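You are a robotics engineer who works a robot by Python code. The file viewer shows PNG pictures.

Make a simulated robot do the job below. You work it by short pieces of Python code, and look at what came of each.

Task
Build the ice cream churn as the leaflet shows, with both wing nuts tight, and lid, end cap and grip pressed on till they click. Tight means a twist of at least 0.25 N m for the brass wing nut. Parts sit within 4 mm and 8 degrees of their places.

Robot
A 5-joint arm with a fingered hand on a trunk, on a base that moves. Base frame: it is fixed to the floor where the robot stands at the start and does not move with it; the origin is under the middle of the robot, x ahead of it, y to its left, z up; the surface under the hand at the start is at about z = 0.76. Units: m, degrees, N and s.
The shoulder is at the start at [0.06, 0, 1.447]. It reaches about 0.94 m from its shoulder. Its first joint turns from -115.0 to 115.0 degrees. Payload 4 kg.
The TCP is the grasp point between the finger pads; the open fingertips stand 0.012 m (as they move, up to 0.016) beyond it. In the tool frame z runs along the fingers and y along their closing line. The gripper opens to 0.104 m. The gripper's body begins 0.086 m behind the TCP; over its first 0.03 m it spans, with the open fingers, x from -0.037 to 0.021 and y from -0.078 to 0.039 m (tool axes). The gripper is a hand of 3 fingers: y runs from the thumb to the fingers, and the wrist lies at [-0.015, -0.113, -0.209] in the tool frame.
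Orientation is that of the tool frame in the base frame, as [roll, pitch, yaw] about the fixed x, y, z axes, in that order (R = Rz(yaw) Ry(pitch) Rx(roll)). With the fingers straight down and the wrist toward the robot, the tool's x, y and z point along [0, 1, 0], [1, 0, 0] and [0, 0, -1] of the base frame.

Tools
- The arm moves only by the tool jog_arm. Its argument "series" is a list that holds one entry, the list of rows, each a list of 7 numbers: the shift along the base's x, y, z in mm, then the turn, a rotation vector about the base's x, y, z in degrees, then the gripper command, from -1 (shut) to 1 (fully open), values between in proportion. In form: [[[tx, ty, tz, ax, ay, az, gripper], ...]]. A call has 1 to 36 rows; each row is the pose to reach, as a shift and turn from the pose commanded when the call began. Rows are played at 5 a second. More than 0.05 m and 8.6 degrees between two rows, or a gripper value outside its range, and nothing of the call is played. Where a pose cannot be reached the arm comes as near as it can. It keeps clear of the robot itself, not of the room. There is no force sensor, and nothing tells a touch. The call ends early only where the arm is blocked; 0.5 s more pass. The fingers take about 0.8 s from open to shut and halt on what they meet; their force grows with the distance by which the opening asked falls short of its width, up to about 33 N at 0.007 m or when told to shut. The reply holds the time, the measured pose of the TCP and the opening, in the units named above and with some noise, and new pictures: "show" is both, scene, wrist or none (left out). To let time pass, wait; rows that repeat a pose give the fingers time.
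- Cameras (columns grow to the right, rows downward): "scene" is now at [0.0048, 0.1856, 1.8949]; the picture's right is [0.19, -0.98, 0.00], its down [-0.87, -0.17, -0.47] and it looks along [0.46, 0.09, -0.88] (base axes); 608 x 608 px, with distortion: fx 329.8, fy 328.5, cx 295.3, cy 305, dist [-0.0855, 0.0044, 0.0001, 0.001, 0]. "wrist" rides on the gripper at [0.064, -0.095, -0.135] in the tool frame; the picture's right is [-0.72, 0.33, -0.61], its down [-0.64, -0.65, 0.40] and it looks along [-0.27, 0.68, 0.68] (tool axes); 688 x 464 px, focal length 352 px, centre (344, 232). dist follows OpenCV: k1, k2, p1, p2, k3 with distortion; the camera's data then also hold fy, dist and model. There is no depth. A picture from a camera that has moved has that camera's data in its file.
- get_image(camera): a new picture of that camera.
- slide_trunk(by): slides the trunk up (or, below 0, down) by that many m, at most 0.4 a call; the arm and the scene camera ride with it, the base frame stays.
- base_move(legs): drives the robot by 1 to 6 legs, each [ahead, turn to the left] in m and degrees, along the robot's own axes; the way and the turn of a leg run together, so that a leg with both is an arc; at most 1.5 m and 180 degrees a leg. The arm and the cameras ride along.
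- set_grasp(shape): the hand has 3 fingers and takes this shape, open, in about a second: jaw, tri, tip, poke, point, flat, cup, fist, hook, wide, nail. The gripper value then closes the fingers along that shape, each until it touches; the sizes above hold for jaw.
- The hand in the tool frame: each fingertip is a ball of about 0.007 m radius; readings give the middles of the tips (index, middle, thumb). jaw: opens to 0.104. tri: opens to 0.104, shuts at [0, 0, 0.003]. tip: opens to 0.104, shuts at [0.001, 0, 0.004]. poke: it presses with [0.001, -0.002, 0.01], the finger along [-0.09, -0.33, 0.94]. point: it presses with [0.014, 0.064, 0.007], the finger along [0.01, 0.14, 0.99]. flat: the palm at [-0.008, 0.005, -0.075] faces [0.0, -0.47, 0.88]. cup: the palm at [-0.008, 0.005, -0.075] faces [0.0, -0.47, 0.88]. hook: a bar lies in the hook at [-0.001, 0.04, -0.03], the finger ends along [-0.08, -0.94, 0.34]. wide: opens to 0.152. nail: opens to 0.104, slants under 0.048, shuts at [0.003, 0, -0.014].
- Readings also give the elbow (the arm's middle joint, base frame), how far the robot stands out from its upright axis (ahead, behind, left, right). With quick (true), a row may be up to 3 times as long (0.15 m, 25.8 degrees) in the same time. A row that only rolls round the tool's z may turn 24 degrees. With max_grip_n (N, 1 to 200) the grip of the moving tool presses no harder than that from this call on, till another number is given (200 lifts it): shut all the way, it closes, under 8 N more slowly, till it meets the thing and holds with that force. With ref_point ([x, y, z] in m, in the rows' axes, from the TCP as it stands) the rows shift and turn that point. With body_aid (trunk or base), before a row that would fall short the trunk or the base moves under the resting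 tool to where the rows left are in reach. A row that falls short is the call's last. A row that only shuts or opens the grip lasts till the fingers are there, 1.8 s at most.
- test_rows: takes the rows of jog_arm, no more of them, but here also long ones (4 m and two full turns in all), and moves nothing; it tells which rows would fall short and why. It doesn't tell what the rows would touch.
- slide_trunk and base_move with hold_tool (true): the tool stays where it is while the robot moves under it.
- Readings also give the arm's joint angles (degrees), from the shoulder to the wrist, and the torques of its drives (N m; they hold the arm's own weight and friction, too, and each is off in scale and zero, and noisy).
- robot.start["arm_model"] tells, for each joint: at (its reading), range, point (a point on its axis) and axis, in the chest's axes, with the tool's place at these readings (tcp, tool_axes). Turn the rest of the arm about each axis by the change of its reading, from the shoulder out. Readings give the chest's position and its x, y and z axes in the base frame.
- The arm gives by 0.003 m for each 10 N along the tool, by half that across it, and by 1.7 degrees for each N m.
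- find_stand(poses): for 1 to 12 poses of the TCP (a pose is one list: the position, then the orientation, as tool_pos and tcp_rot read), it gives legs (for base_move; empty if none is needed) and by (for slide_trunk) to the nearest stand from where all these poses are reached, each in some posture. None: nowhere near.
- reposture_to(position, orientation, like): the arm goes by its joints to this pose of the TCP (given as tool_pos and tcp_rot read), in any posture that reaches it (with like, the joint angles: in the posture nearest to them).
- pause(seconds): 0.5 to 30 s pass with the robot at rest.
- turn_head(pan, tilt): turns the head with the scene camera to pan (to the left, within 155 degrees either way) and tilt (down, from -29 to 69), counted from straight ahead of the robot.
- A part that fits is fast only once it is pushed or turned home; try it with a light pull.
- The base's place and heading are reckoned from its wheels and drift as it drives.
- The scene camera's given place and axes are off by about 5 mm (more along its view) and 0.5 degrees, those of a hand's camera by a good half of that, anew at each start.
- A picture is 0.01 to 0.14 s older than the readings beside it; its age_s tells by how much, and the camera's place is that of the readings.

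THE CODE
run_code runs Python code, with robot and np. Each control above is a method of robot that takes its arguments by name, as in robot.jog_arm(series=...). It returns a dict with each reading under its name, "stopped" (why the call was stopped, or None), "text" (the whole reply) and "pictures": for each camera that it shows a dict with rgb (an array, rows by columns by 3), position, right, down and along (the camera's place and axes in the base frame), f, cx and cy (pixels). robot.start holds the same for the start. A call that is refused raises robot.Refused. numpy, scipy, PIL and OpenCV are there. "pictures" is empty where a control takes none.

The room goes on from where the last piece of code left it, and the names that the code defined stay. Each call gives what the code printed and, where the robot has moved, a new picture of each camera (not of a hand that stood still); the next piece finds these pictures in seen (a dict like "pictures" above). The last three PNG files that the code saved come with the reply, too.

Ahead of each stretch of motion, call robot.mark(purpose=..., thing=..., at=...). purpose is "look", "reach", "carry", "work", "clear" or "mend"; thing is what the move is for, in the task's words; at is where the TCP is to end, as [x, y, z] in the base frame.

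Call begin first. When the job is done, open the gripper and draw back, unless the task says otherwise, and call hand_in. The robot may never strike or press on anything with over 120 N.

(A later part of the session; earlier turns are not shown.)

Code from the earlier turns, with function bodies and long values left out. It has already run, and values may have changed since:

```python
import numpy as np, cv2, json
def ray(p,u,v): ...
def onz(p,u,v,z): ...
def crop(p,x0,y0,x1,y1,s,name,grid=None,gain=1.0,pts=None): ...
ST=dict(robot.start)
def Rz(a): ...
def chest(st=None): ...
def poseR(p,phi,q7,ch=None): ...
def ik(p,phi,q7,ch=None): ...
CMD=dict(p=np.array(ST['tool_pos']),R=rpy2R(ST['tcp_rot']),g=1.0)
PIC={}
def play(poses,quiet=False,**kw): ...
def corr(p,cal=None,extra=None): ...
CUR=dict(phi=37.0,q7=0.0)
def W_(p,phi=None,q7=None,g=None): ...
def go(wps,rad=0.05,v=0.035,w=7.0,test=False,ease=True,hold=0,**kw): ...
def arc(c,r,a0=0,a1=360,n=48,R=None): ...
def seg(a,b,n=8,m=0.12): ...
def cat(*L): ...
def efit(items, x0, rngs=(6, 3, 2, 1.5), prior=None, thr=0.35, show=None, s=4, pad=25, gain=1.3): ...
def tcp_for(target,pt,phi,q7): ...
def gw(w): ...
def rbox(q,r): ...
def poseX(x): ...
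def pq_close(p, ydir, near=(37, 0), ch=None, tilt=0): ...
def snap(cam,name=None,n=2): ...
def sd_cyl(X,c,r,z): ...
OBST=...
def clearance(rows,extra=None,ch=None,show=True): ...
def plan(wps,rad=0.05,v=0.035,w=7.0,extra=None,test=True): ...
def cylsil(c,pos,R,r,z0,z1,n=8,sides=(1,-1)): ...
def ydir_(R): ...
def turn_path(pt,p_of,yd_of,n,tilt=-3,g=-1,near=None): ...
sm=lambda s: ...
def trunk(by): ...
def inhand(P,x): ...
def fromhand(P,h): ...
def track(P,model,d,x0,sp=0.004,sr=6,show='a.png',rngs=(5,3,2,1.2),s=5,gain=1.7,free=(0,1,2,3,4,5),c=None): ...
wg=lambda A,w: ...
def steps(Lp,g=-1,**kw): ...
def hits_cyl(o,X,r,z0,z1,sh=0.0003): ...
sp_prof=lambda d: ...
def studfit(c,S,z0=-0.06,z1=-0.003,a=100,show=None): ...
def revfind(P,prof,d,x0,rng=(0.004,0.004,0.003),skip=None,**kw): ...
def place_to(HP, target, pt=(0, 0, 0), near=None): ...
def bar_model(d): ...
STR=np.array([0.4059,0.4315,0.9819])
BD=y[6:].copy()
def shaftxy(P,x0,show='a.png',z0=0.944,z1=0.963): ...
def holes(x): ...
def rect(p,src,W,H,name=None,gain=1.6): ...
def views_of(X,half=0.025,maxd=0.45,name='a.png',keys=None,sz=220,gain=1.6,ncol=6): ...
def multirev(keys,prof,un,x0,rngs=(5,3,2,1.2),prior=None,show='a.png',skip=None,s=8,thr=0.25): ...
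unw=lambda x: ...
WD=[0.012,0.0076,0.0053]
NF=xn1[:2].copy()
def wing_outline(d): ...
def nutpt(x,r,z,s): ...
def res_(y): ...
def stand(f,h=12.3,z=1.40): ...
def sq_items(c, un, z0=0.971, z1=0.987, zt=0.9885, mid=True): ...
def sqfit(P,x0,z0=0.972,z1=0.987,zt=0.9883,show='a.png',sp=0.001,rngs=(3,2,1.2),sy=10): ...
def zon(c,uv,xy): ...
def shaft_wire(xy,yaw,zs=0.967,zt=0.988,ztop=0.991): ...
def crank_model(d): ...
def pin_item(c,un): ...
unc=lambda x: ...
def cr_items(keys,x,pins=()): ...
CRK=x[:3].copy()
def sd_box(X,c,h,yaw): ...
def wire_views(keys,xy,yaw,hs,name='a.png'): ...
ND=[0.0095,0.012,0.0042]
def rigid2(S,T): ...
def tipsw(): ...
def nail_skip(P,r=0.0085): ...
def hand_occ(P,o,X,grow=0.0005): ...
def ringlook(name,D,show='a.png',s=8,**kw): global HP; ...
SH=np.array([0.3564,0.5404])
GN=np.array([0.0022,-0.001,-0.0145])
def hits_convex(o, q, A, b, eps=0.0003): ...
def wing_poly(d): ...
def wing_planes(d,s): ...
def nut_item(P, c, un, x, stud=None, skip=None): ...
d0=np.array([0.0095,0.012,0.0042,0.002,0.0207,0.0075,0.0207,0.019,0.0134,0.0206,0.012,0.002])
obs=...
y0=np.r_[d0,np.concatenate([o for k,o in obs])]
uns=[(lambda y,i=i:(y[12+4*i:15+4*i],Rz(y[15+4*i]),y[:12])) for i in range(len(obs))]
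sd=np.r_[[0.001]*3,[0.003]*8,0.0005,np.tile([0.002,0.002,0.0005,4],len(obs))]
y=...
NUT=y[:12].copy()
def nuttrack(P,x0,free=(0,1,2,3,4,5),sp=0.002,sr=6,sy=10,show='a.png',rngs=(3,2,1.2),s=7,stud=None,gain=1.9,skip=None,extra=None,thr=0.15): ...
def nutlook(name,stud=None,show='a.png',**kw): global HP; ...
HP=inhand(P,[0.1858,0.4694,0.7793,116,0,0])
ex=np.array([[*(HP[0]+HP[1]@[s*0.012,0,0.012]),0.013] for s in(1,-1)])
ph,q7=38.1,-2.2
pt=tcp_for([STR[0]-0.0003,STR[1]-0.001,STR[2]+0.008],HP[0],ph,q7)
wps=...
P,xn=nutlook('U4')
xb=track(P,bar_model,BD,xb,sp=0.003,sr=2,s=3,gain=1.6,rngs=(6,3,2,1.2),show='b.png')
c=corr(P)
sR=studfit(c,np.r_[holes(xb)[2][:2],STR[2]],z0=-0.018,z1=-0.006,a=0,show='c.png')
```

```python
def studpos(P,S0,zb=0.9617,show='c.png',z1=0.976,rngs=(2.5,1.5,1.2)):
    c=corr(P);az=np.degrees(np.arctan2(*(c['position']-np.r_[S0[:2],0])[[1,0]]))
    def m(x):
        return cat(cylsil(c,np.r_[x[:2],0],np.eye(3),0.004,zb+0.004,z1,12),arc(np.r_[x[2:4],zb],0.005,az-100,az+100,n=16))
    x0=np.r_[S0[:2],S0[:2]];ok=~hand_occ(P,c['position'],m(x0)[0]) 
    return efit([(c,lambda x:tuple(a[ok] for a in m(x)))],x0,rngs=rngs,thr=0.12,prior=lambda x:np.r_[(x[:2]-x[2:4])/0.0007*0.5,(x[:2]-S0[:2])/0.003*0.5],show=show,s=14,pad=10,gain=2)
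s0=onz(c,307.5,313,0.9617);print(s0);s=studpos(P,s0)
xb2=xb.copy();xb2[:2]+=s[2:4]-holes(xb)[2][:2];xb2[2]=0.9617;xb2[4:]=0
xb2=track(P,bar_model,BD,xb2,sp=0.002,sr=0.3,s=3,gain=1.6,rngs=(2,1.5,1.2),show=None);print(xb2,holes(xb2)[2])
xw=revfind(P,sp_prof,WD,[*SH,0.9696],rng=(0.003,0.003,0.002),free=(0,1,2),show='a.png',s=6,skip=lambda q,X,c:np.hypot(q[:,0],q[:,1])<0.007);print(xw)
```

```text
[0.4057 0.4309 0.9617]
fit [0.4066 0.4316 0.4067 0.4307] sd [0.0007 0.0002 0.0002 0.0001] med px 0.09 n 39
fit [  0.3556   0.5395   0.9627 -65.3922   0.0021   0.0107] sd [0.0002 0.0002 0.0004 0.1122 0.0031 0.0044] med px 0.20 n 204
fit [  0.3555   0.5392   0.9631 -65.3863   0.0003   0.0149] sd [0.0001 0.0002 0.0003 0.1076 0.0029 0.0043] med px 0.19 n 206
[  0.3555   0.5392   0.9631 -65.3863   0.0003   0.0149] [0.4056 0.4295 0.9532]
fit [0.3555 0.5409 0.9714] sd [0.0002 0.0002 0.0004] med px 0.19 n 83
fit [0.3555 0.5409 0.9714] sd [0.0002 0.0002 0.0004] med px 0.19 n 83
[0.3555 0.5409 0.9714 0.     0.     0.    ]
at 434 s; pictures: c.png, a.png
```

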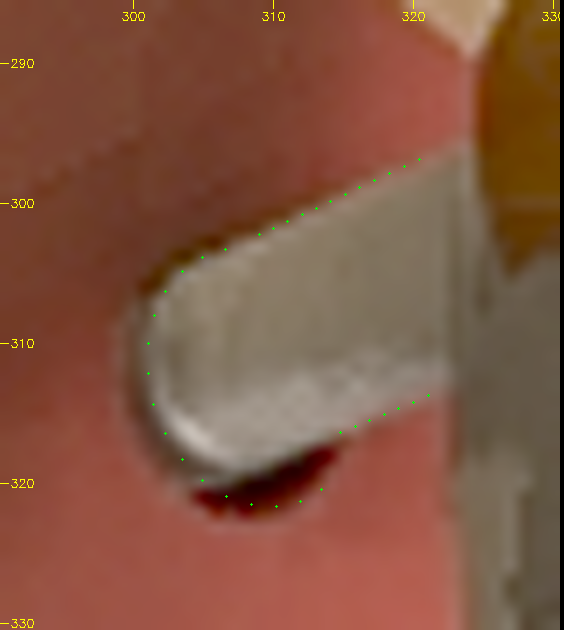

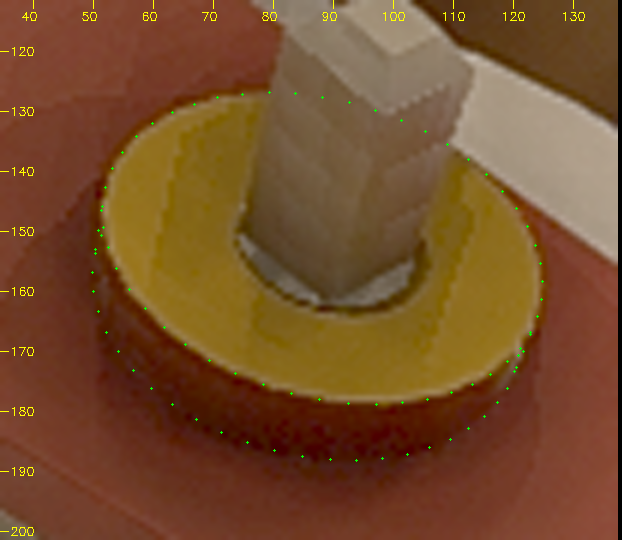

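```python
p0=CMD['p']+[0,0.0004,0]
steps([p0+[0,0,-z] for z in(0.003,0.005,0.006)])
P,xn=nutlook('U5');c=corr(P)
def studpos(P,S0,zb=0.9625,show='c.png',z1=0.972,rngs=(2.5,1.5,1.2)):
    c=corr(P);az=np.degrees(np.arctan2(*(c['position']-np.r_[S0[:2],0])[[1,0]]))
    def m(x): return cat(cylsil(c,np.r_[x[:2],0],np.eye(3),0.004,zb+0.003,z1,10),arc(np.r_[x[:2],zb],0.004,az-60,az+60,n=10))
    x0=np.array(S0[:2]);ok=~hand_occ(P,c['position'],m(x0)[0]) 
    return efit([(c,lambda x:tuple(a[ok] for a in m(x)))],x0,rngs=rngs,thr=0.12,prior=lambda x:(x[:2]-S0[:2])/0.002*0.5,show=show,s=14,pad=10,gain=2)
s=studpos(P,np.array([0.405,0.4319]));print(s,xn[:2]-s)
xw=revfind(P,sp_prof,WD,xw,rng=(0.002,0.002,0.002),free=(0,1,2),show=None,skip=lambda q,X,c:np.hypot(q[:,0],q[:,1])<0.007);print(xw)
```

```text
t 434.3 tcp [0.4075 0.4295 0.9787] err mm [-0.4  0.5  0.2] rot [ 0.1  0.1 -0.1] w 0.0128 q [ -3.9  59.3 132.1 -49.4  -2.1] phi 38.0 tq [  0.01 -14.86   0.64  -0.89   0.01] ch [-0.0226, 0.28071, 1.4006] stop None
fit [ 0.4049  0.431   0.9836 88.6223 -0.0022  0.0332] sd [0.0003 0.0001 0.0003 0.5843 0.0091 0.011 ] med px 0.17 n 111
fit [ 0.405   0.431   0.9836 88.6115 -0.0023  0.0333] sd [0.0003 0.0001 0.0003 0.5757 0.0089 0.0109] med px 0.17 n 112
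nut [0.405  0.431  0.9836] yaw 88.6 tilt [-0.1  1.9] slip [-0.  0.  0.] [[0.0046, 0.0136, -0.0132], [-0.0093, -0.003, -0.0577], [0.0027, -0.0152, -0.0142]]
fit [0.405  0.4315] sd [0.0001 0.0001] med px 0.06 n 25
[0.405  0.4315] [-0.0001 -0.0005]
fit [0.3558 0.5407 0.9701] sd [0.0001 0.0002 0.0003] med px 0.16 n 86
fit [0.3558 0.5407 0.9701] sd [0.0001 0.0002 0.0003] med px 0.16 n 86
[0.3558 0.5407 0.9701 0.     0.     0.    ]
at 434 s; pictures: scene, wrist, a.png, c.png
```

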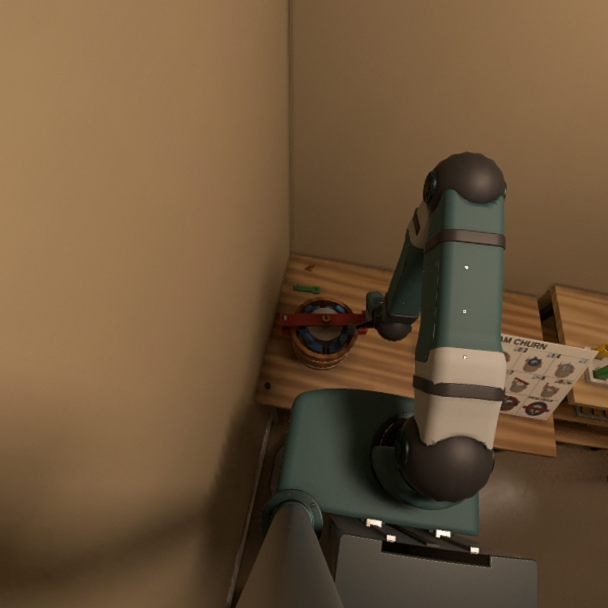

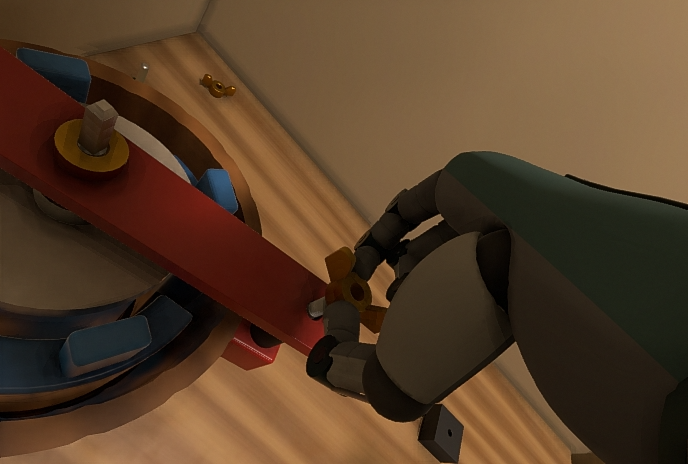

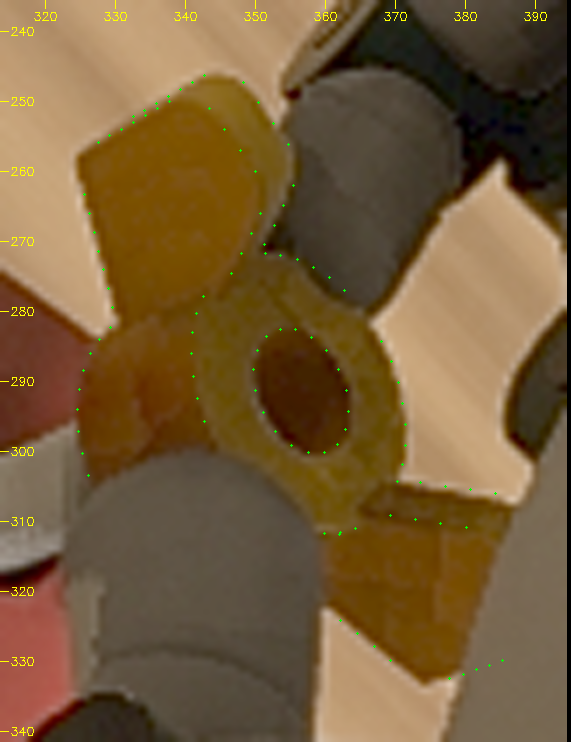

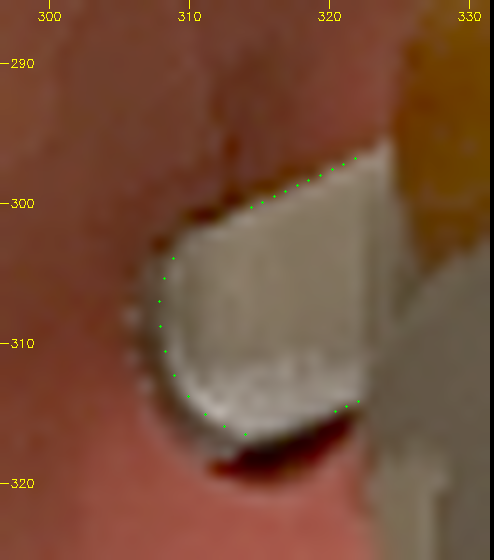

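```python
p0=CMD['p']+[0,0.0003,0]
steps([p0+[0,0,-z] for z in(0.0015,0.003,0.0045,0.006)])
P,xn=nutlook('U6',stud=0.982)
```

```text
t 435.6 tcp [0.4077 0.4299 0.9732] err mm [-0.3  0.7  0.6] rot [ 0.1  0.  -0.1] w 0.0126 q [ -3.9  60.4 131.3 -49.8  -2.1] phi 38.1 tq [ -0.01 -14.55   1.85  -0.38   0.  ] ch [-0.023, 0.28121, 1.4006] stop None
fit [ 0.4057  0.4315  0.9786 89.5199 -0.0086  0.0118] sd [0.0004 0.0002 0.0004 0.5804 0.0096 0.01  ] med px 0.19 n 112
fit [ 0.4058  0.4315  0.9785 89.4992 -0.0093  0.0136] sd [0.0004 0.0002 0.0004 0.5887 0.0098 0.0101] med px 0.18 n 111
nut [0.4058 0.4315 0.9785] yaw 89.5 tilt [-0.5  0.8] slip [-0.1 -0.1 -0.1] [[0.0046, 0.0136, -0.0132], [-0.0093, -0.003, -0.0577], [0.0027, -0.0152, -0.0142]]
at 436 s; pictures: scene, wrist, a.png
```

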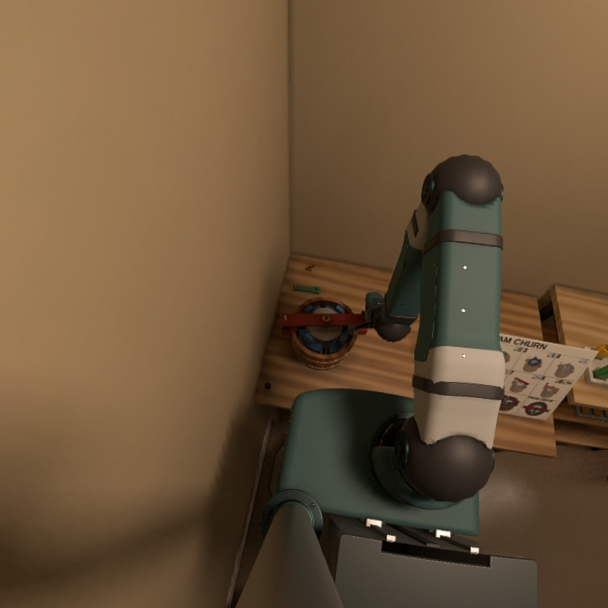

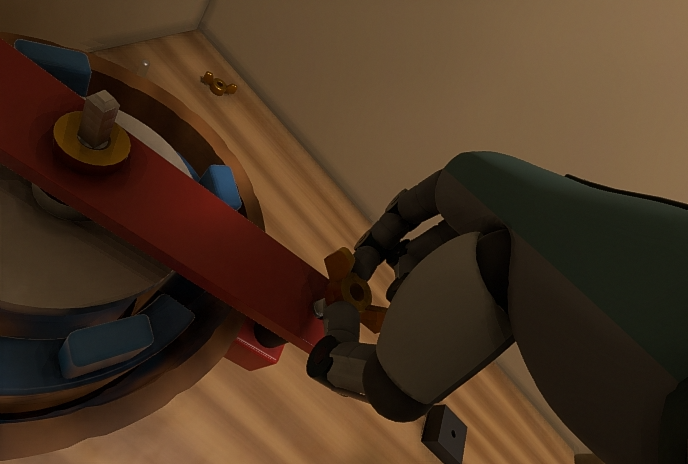

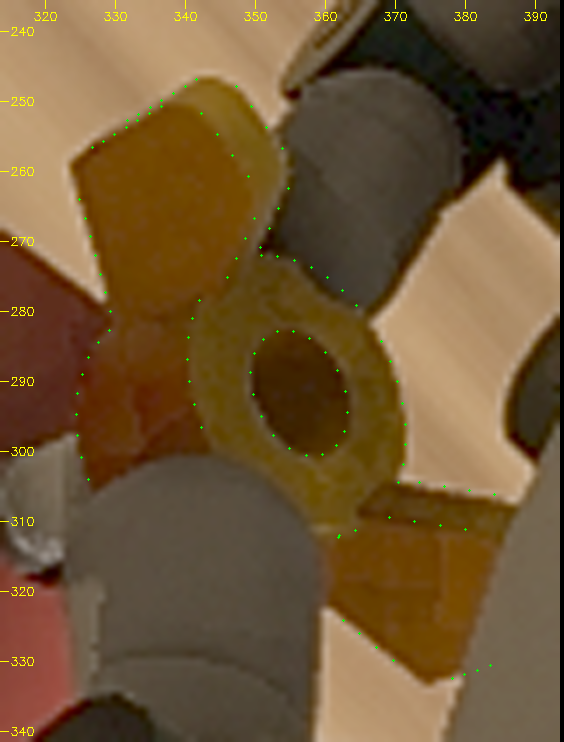

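```python
p0=CMD['p'].copy()
steps([p0+[0,0,-z] for z in(0.0015,0.003,0.004)])
P,xn=nutlook('U7',stud=0.982)
```

```text
t 436.5 tcp [0.4079 0.4303 0.9681] err mm [ 0.   1.1 -0.5] rot [0.1 0.1 0. ] w 0.012 q [ -4.   61.3 130.7 -50.   -2.1] phi 38.0 tq [  0.06 -14.43   1.09  -0.73   0.  ] ch [-0.023, 0.28121, 1.4006] stop None
fit [ 0.4053  0.432   0.9731 90.0742  0.0019 -0.0057] sd [0.0004 0.0002 0.0004 0.5345 0.0091 0.0097] med px 0.15 n 114
fit [ 0.4054  0.432   0.973  89.9359  0.0034 -0.0095] sd [0.0004 0.0002 0.0004 0.5402 0.0089 0.0091] med px 0.17 n 114
nut [0.4054 0.432  0.973 ] yaw 89.9 tilt [ 0.2 -0.5] slip [ 0.1 -0.2  0.1] [[0.0046, 0.0136, -0.0132], [-0.0093, -0.003, -0.0577], [0.0023, -0.0163, -0.0138]]
at 437 s; pictures: scene, wrist, a.png
```

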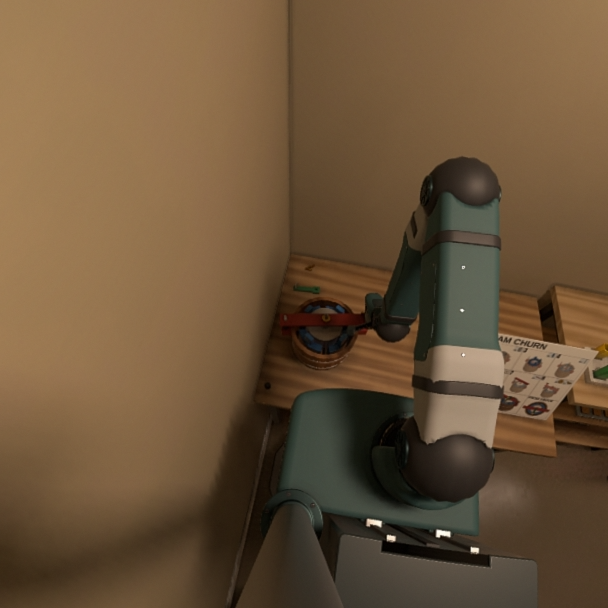

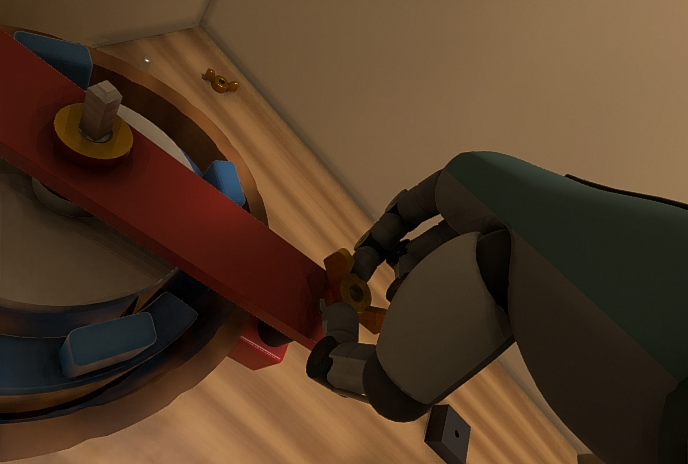

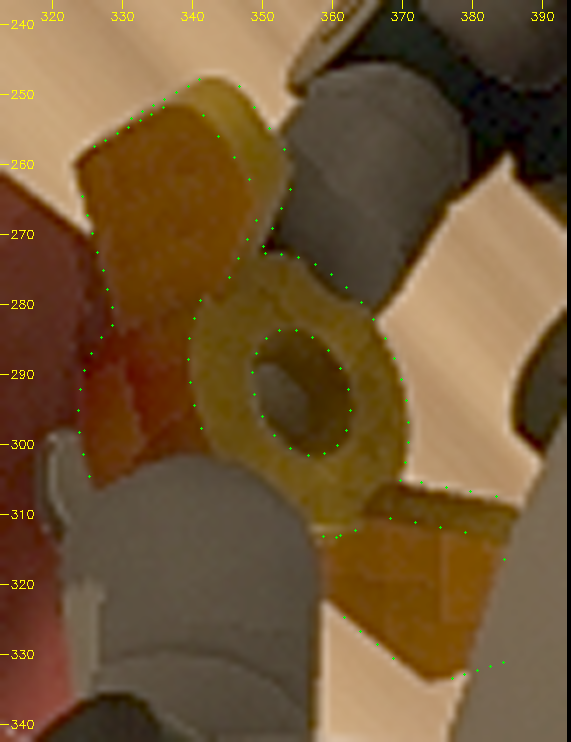

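```python
p0=CMD['p'].copy()
steps([p0+[0,0,-z] for z in(0.002,0.004,0.0055)])
P,xn=nutlook('U8',stud=0.982)
```

```text
t 437.4 tcp [0.408  0.4293 0.9643] err mm [0.1 0.1 1.2] rot [ 0.1  0.1 -0. ] w 0.0119 q [ -3.9  62.2 130.1 -50.3  -2.1] phi 38.0 tq [ -0.11 -14.36   1.37  -0.54  -0.01] ch [-0.0231, 0.28121, 1.4006] stop None
fit [ 0.4057  0.4307  0.9687 88.4463 -0.0155 -0.0127] sd [0.0003 0.0001 0.0003 0.5559 0.0086 0.009 ] med px 0.16 n 95
fit [ 0.4057  0.4307  0.9688 88.4474 -0.0156 -0.0141] sd [0.0003 0.0001 0.0003 0.5604 0.0088 0.0091] med px 0.17 n 94
nut [0.4057 0.4307 0.9688] yaw 88.4 tilt [-0.9 -0.8] slip [-0.5  0.2  0.5] [[0.0046, 0.0136, -0.0132], [-0.0093, -0.003, -0.0577], [0.0023, -0.0163, -0.0138]]
at 437 s; pictures: scene, wrist, a.png
```

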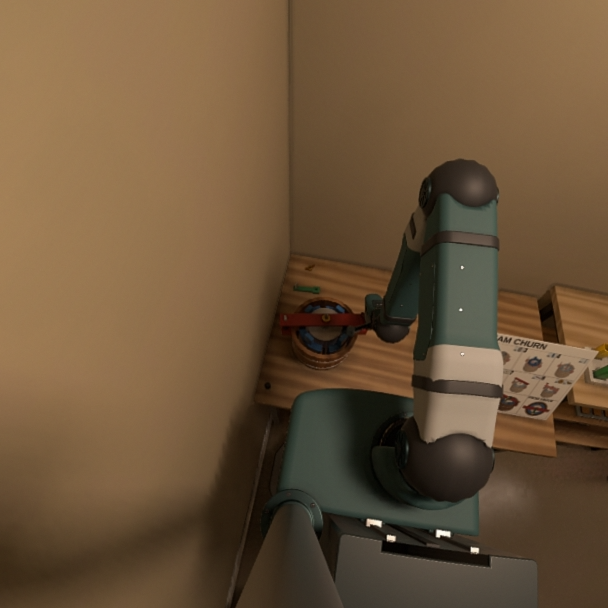

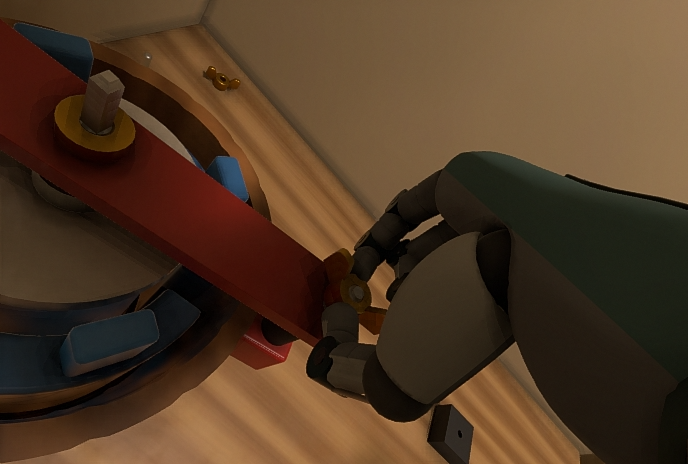

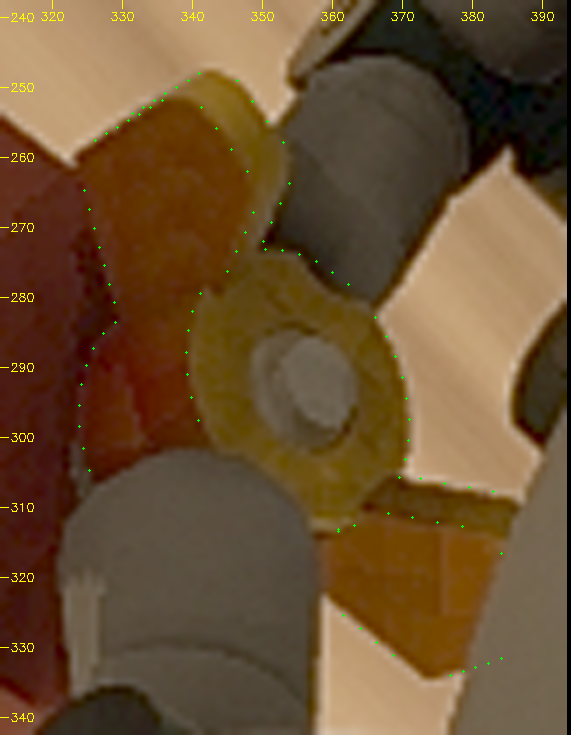

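```python
p0=CMD['p'].copy()
steps([p0+[0,0,-z] for z in(0.0015,0.003,0.0042)])
P,xn=nutlook('U9',stud=0.982)
```

```text
t 438.3 tcp [0.4085 0.4301 0.9603] err mm [0.6 0.9 1.4] rot [ 0.1 -0.  -0.1] w 0.0126 q [ -3.9  62.8 129.7 -50.6  -2.1] phi 38.1 tq [ -0.29 -12.33   2.98   0.27   0.02] ch [-0.0233, 0.28121, 1.4007] stop None
fit [ 0.4062  0.4316  0.9657 88.5073  0.0107 -0.0167] sd [0.0002 0.0001 0.0003 0.5829 0.0089 0.0118] med px 0.22 n 89
fit [ 0.4062  0.4316  0.9657 88.393   0.009  -0.013 ] sd [0.0002 0.0001 0.0003 0.6059 0.0091 0.0121] med px 0.22 n 92
nut [0.4062 0.4316 0.9657] yaw 88.4 tilt [ 0.5 -0.7] slip [ 0.2 -0.  -0.6] [[0.0038, 0.0132, -0.0142], [-0.0093, -0.003, -0.0577], [0.0023, -0.0163, -0.0138]]
at 438 s; pictures: scene, wrist, a.png
```

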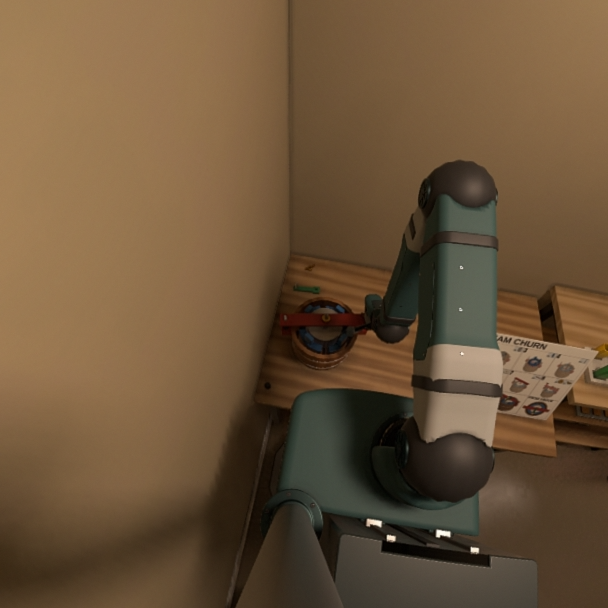

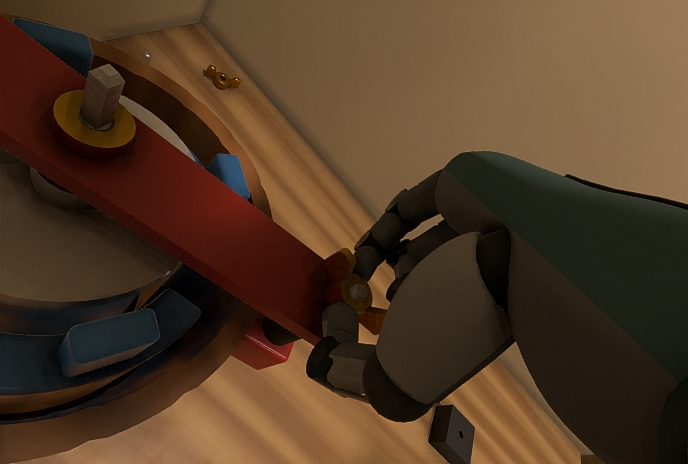

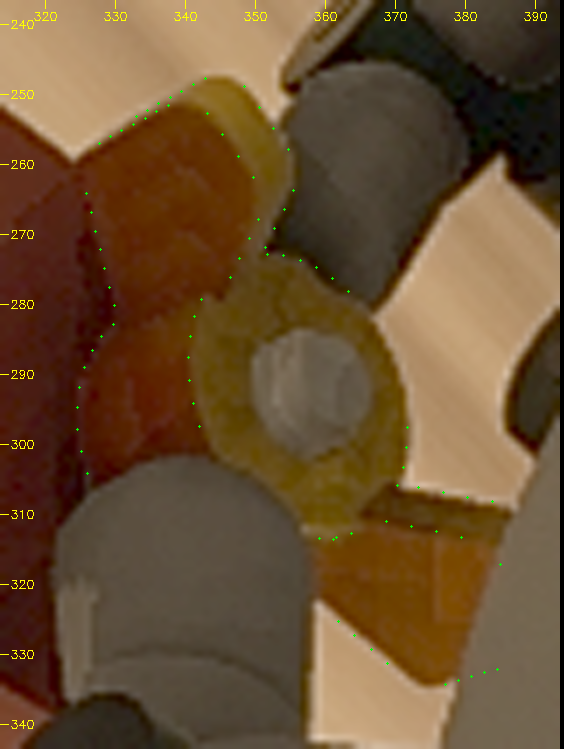

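```python
robot.mark(purpose='work',thing='wing nut',at=CMD['p'].tolist())
PTn=HP[0]+HP[1][:,2]*0.009;c0=CMD['p']+CMD['R']@PTn;y0_=ydir_(CMD['R']);t0_=-np.degrees(np.arcsin(CMD['R'][2,1]));print(PTn,c0,y0_,t0_)
rows,aend=turn_path(PTn,lambda s:c0+np.array([-0.0003,-0.0008,0.0])*s,lambda s:y0_-38*(0.5*s+0.5*sm(s)),10,tilt=t0_,near=(CUR['phi'],CUR['q7']));print(aend,ik(rows[-1][0],*aend));clearance(wg(rows,0.018))
play(rows);CUR['phi'],CUR['q7']=aend
P=snap('wrist','U10');xn=nuttrack(P,[*xn[:3],xn[3]-38,0,0],stud=0.982,rngs=(5,3,2,1.2));print(xn,ST['fingertips'])
crop(P,300,235,420,360,7,'b.png',grid=10,gain=1.7);
```

```text
[ 0.0017 -0.0016 -0.0143] [0.4055 0.4306 0.9731] 19.49348873403812 -1.0820823403483075
[47.7241 44.1846] [ -1.4533  71.7879 130.6718 -70.1838  44.1846]
{'tub': (39, 7, 8), 'stud R': (1, 5, 8), 'can': (57, 9, 8), 'tabs': (30, 9, 8), 'lid': (50, 9, 8), 'bar': (-14, 6, 8)}
t 441.0 tcp [0.409  0.4347 0.9622] err mm [ 0.2 -0.1  2.2] rot [-0.1  0.1  0.1] w 0.0126 q [ -1.5  71.4 131.1 -70.2  44.1] phi 47.7 tq [ -2.33 -12.52   3.69   0.12  -0.12] ch [-0.0229, 0.28071, 1.4006] stop None
fit [ 0.4065  0.4321  0.9664 57.6793 -0.002   0.0036] sd [0.0004 0.0001 0.0005 0.4285 0.0087 0.0091] med px 0.15 n 98
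fit [ 0.4062  0.4321  0.9669 57.9391  0.0009 -0.0026] sd [0.0004 0.0001 0.0005 0.4197 0.0084 0.0088] med px 0.15 n 93
[ 0.4062  0.4321  0.9669 57.9391  0.0009 -0.0026] [[0.0038, 0.0132, -0.0142], [-0.0094, -0.0019, -0.059], [0.0027, -0.016, -0.014]]
at 441 s; pictures: scene, wrist, a.png, b.png
```

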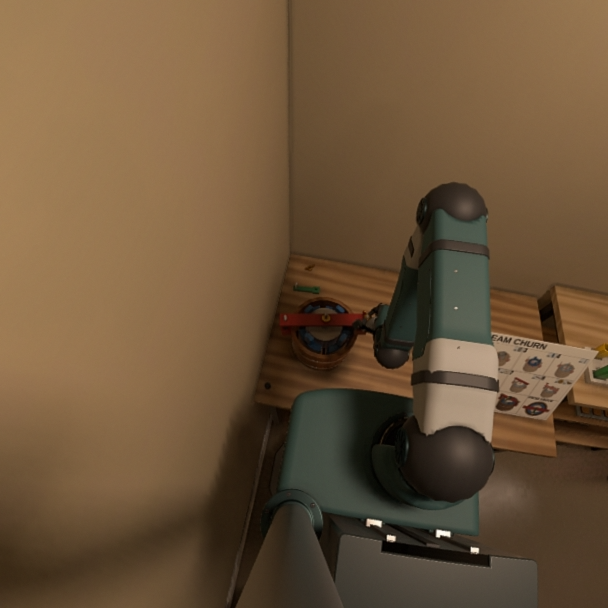

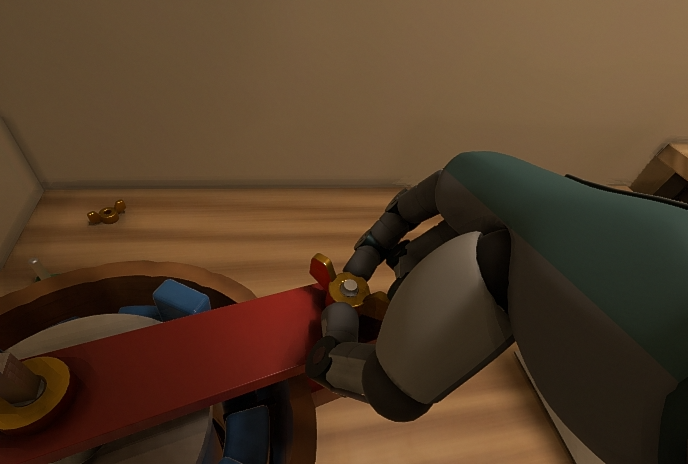

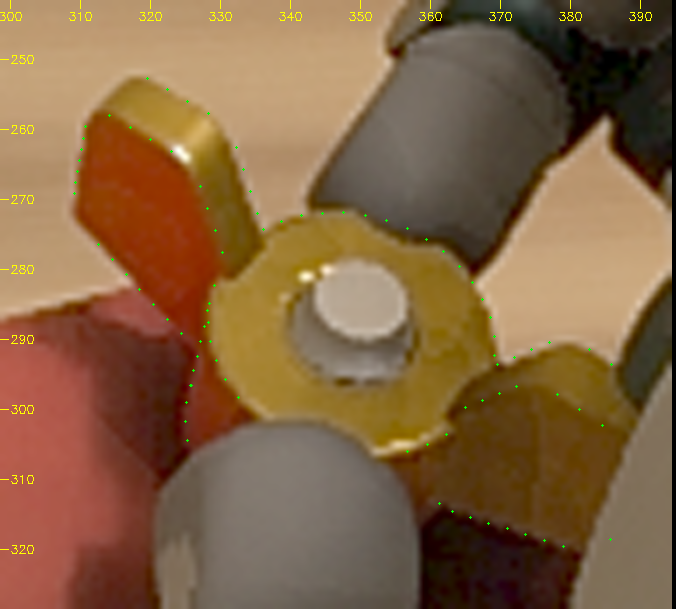

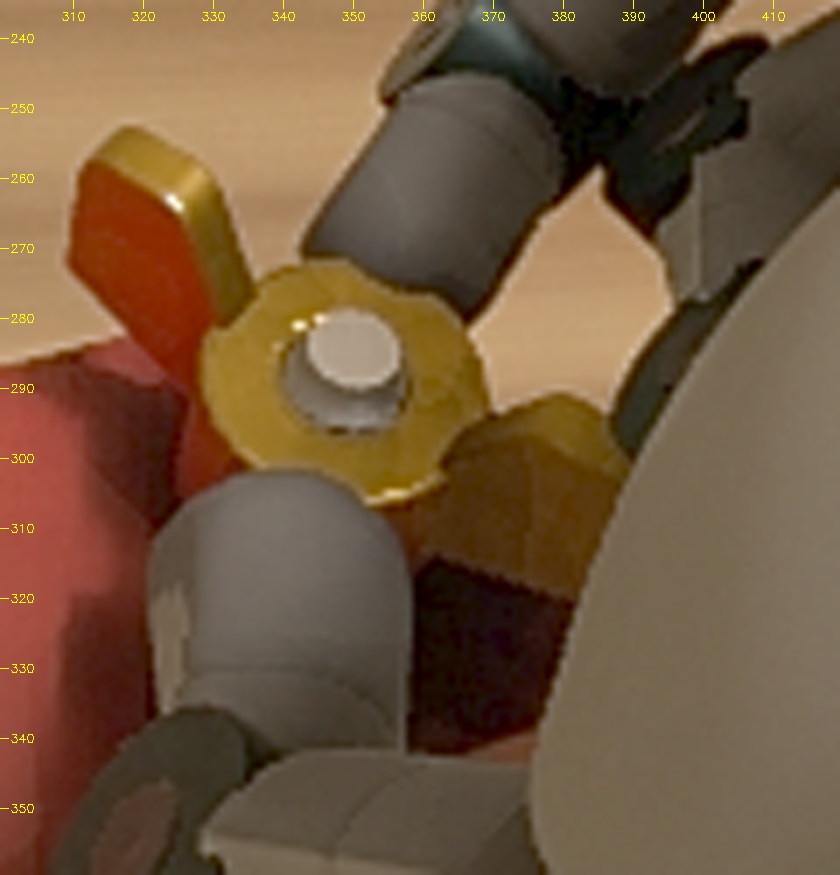

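```python
def protrusion(P,x,show=None,p0=0.004):
    c=corr(P);pos,R=poseX(x);return efit([(c,lambda y:arc(pos+R[:,2]*(NUT[1]+y[0]),0.003,n=24,R=R))],[p0],rngs=(3,2,1.2),thr=0.1,show=show,s=14,pad=10,gain=1.8)[0]
print('stud stands out by',protrusion(P,xn,'c.png'));NR=xn.copy()
OBST['nut R']=lambda X:sd_cyl(X,NR[:2],0.021,0.988)
OBST['crank pin']=lambda X:sd_cyl(X,CRK[:2]+0.074*np.array([np.cos(np.radians(CRK[2])),np.sin(np.radians(CRK[2]))]),0.006,0.802)
robot.mark(purpose='clear',thing='wing nut',at=(CMD['p']+[0,0,0.05]).tolist())
p0=CMD['p'].copy();R=CMD['R']
play([(p0+[0,0,0.001],R,gw(0.024)),(p0+[0,0.0005,0.003],R,gw(0.034))],quiet=True)
ph,q7=38.5,0;NF=np.array([0.6276,0.6994]);ch2=(chest()[0]-[0,0,0.11],chest()[1]);pf=tcp_for([*NF,0.7685],GN,ph,q7);print(ik(pf,ph,q7,ch2))
clearance([(pf+[0,0,z],poseR(pf,ph,q7)[0],gw(0.032)) for z in(0.1,0.05,0.018)],ch=ch2)
wps=[W_(p0+[0,0,0.055],CUR['phi']-2,CUR['q7']-8,gw(0.032)),W_([0.53,0.56,1.03],ph,q7),W_(pf+[-0.008,-0.005,0.20])]
rows=plan(wps,rad=0.035)
```

```text
fit [0.0034] sd [0.0001] med px 0.06 n 24
stud stands out by 0.003400967932421757
[-19.003  101.0857  34.7805   5.6337   0.    ]
{'left wall': (49, 0, 23), 'back wall': (26, 0, 3), 'table': (0, 2, 8), 'shaft': (55, 2, 29), 'tabs': (57, 2, 27)}
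{'left wall': (53, 13, 23), 'back wall': (35, 13, 3), 'tub': (56, 0, 8), 'stud R': (9, 0, 8), 'tabs': (38, 0, 8), 'lid': (57, 0, 8), 'bar': (4, 0, 8), 'nut R': (-7, 0, 8)}
14 rows; every row is in reach
at 442 s; pictures: scene, wrist, c.png
```

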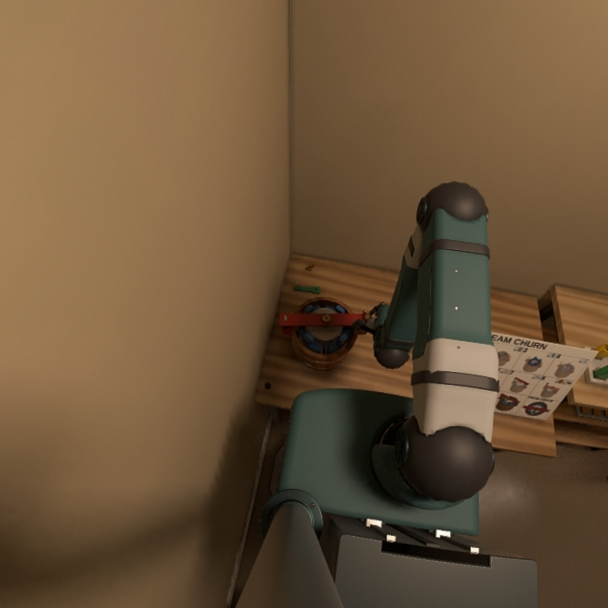

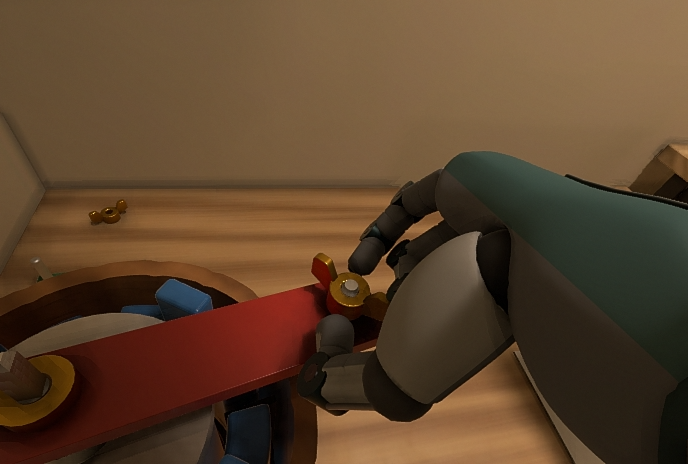

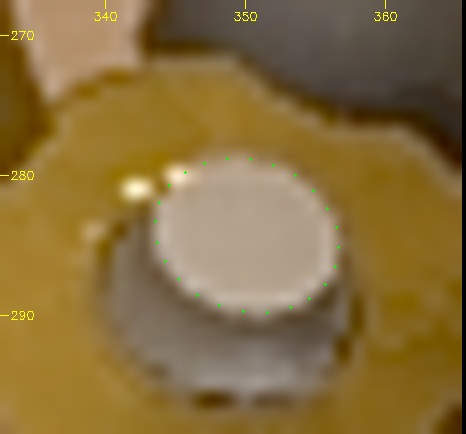

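```python
robot.mark(purpose='reach',thing='wing nut',at=pf.tolist())
go(wps,rad=0.035)
trunk(-0.11)
wps=[W_(pf+[0,0,0.028])];plan(wps);go(wps,v=0.025)
P=snap('wrist','V1');x=revfind(P,sp_prof,ND,[*NF,0.7718],rng=(0.005,0.005,0.002),free=(0,1,2),show=None);xf=nuttrack(P,[*x[:2],x[2]-0.0118,-39,0,0],free=(0,1,2,3));print(xf,ST['fingertips'])
```

```text
t 445.0 tcp [0.622  0.6929 0.9556] err mm [ 0.  -0.4  1.6] rot [-0.1  0.1 -0.1] w 0.0322 q [-19.   80.8  61.1  -0.3   0. ] phi 38.4 tq [ -0.03 -22.99  -4.34  -0.76   0.04] ch [-0.0233, 0.28131, 1.4006] stop None
t 446.9 tcp [0.6241 0.6922 0.8458] err mm [-0.1 -1.7  3.7] rot [ 0.1 -0.1 -0.1] w 0.0322 q [-18.9  80.5  61.5  -0.6   0.1] phi 38.6 tq [  0.17 -21.97  -4.3   -0.69   0.05] ch [-0.02109, 0.282, 1.2887] stop None
{'left wall': (50, 2, 23), 'back wall': (26, 2, 3), 'table': (10, 2, 8)}
3 rows; every row is in reach
t 448.1 tcp [0.6303 0.698  0.7849] err mm [ 0.3 -0.3  2.9] rot [ 0.   0.  -0.2] w 0.0322 q [-19.   92.9  46.2   2.4   0.1] phi 38.5 tq [  0.46 -22.29  -5.03  -0.78  -0.01] ch [-0.02119, 0.282, 1.289] stop None
fit [0.6296 0.6982 0.7702] sd [0.0005 0.0001 0.0007] med px 0.16 n 75
fit [0.6295 0.6982 0.7702] sd [0.0005 0.0001 0.0007] med px 0.16 n 73
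fit [  0.6295   0.6981   0.7585 -38.679 ] sd [0.0004 0.     0.0005 0.2062] med px 0.14 n 114
fit [  0.6295   0.6981   0.7585 -38.6798] sd [0.0004 0.     0.0005 0.2061] med px 0.14 n 114
[  0.6295   0.6981   0.7585 -38.6798   0.       0.    ] [[0.0022, 0.0232, -0.0144], [-0.0093, -0.0036, -0.0475], [0.0022, -0.024, -0.0147]]
at 448 s; pictures: scene, wrist, a.png
```

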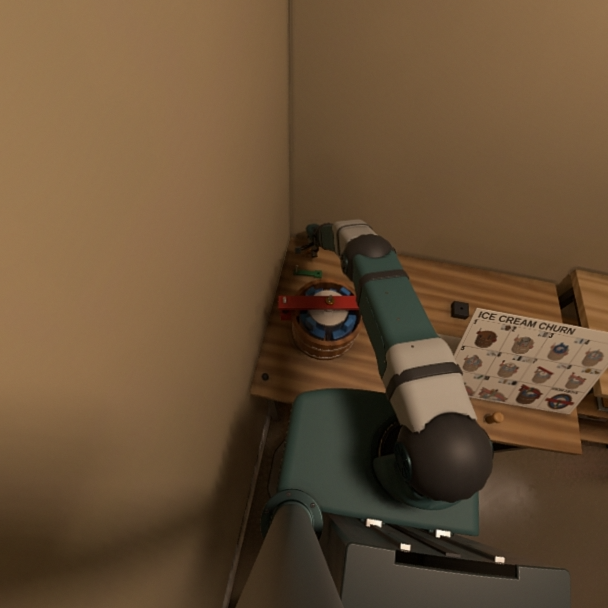

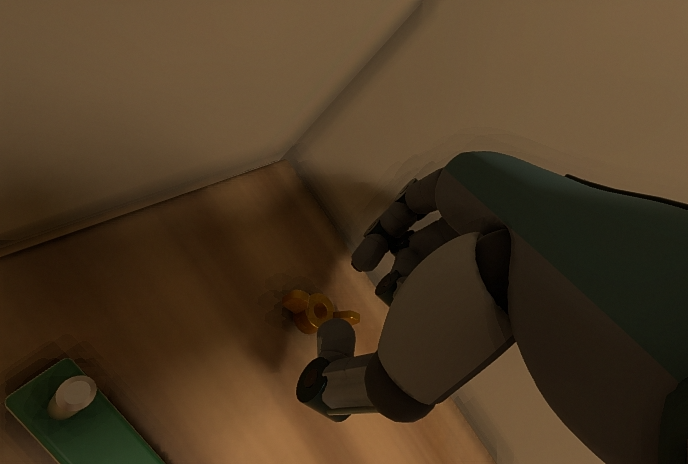

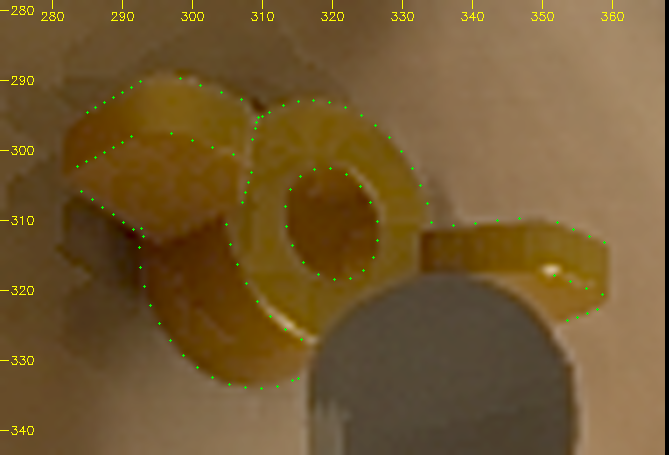

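```python
NF=xf[:2]-[0.0004,0];GN=np.array([0.0021,-0.001,-0.0145]);pf=tcp_for([*NF,0.7672],GN,ph,q7)+[-0.0003,0.0002,-0.0018]
steps([pf+[0,0,z] for z in(0.018,0.009,0.004,0.001,0)],g=gw(0.032))
P=snap('wrist','V2');xf=nuttrack(P,xf,free=(0,1,2,3));h=inhand(P,xf);print(xf,h[0],ST['fingertips'],tipsw())
```

```text
t 449.4 tcp [0.6318 0.6959 0.7563] err mm [ 0.7 -1.3  5.4] rot [ 0.1 -0.1 -0.1] w 0.0322 q [-18.8  99.7  37.3   4.3   0. ] phi 38.7 tq [ -0.49 -18.68  -2.68  -0.08   0.01] ch [-0.0215, 0.2817, 1.289] stop None
fit [  0.6302   0.6977   0.7596 -39.6754] sd [0.0005 0.     0.0005 0.2639] med px 0.27 n 116
fit [  0.6302   0.6977   0.7595 -39.7948] sd [0.0005 0.     0.0005 0.2595] med px 0.25 n 116
[  0.6302   0.6977   0.7595 -39.7948   0.       0.    ] [ 0.0022 -0.0001 -0.0028] [[0.0022, 0.0232, -0.0144], [-0.0089, -0.0039, -0.0489], [0.0022, -0.024, -0.0147]] [[0.6497, 0.7101, 0.7714], [0.61, 0.6846, 0.7703]]
at 449 s; pictures: scene, wrist, a.png
```

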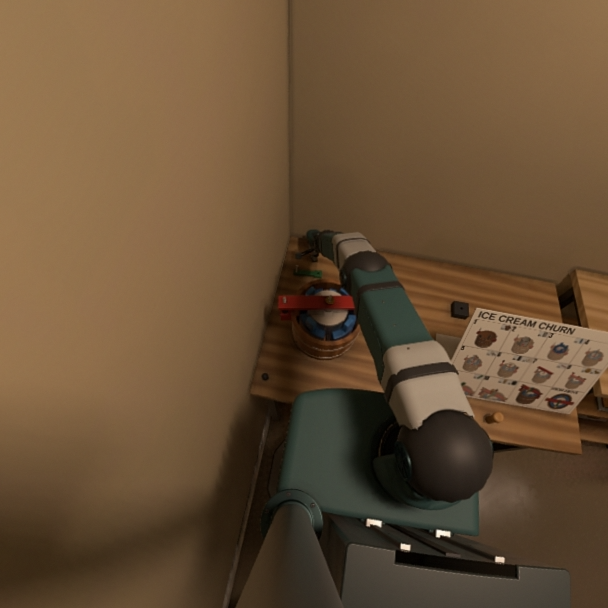

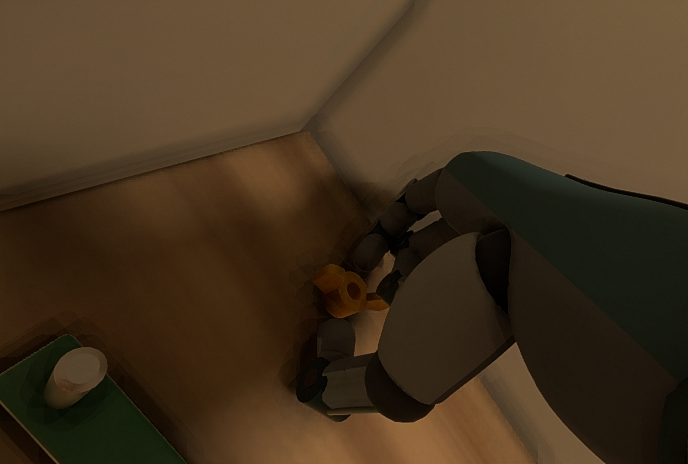

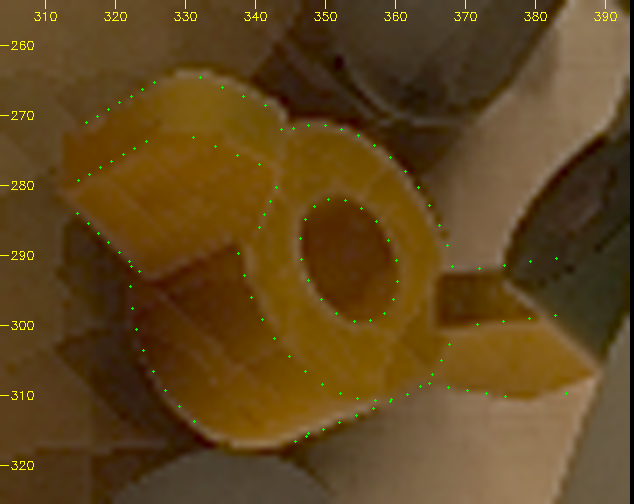

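```python
crop(P,350,225,430,320,10,'a.png',grid=10,gain=2.2)
def tool_pt(P,uv,x):
    c=corr(P);o,r=ray(c,*uv);o=P['tR'].T@(o-P['tp']);r=P['tR'].T@r;return o+r*(x-o[0])/r[0]
for k,uv in(('V2',(387,279)),('U3b',(396,288))): print(k,tool_pt(PIC[k],uv,-0.003),tool_pt(PIC[k],uv,-0.002))
def wing_pts(x):
    pos,R=poseX(x);V=wing_poly(NUT);return np.array([pos+R@[s*(V[i][0]*(1-f)+V[i+1][0]*f),t*NUT[11],V[i][1]*(1-f)+V[i+1][1]*f] for s in(1,-1) for t in(1,-1) for i in(1,2,3) for f in np.linspace(0,1,6)])
W=wing_pts(xf)
def knuckle_gap(p,R,K,W,r=0.009,hw=0.007):
    q=(W-p)@R-K;d=np.c_[np.hypot(q[:,1],q[:,2])-r,np.abs(q[:,0])-hw];return rbox(d,0).min()
K=tool_pt(P,(387,279),-0.003);K[0]=-0.010
print('now',knuckle_gap(P['tp'],P['tR'],K,W))
for q in(0,-8,-14,-20,-26,10,20,30):
    a=pq_close(pf,ydir_(poseR(pf,ph,q)[0]),near=(ph,q),tilt=-1.3);p=tcp_for([*xf[:2],xf[2]+0.0087],GN,*a);R=poseR(p,*a)[0];print(q,a,round(ydir_(R),1),round(knuckle_gap(p,R,K,W),4),ik(p,*a))
```

```text
V2 [-0.003   0.0052 -0.0302] [-0.002   0.0038 -0.0317]
U3b [-0.003  -0.0034 -0.0386] [-0.002  -0.0047 -0.04  ]
now -0.002148089214495901
0 [38.2973  0.    ] 32.7 -0.0053 [-18.8532 100.576   35.5315   5.5952   0.    ]
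-8 [38.5743 -7.9998] 39.4 -0.004 [-19.1714 100.636   35.2403   5.5493  -7.9998]
-14 [ 39.1544 -13.9975] 44.4 -0.0027 [-19.4237 100.4397  35.7585   4.6474 -13.9975]
-20 [ 40.0726 -19.9954] 49.4 -0.0013 [-19.6849 100.0589  36.881    2.9874 -19.9954]
-26 [ 41.3597 -26.0013] 54.3 0.0002 [-19.9524  99.5506  38.5233   0.5664 -26.0013]
10 [38.7333  9.9992] 24.4 -0.0062 [-18.4938 100.0678  37.2961   3.9028   9.9992]
20 [40.0763 19.9948] 16.2 -0.0064 [-18.1872  99.3378  40.1432   0.4428  19.9948]
30 [42.4506 30.0171] 8.2 -0.0047 [-17.942   98.7394  43.4892  -4.6793  30.0171]
at 449 s; pictures: a.png
```

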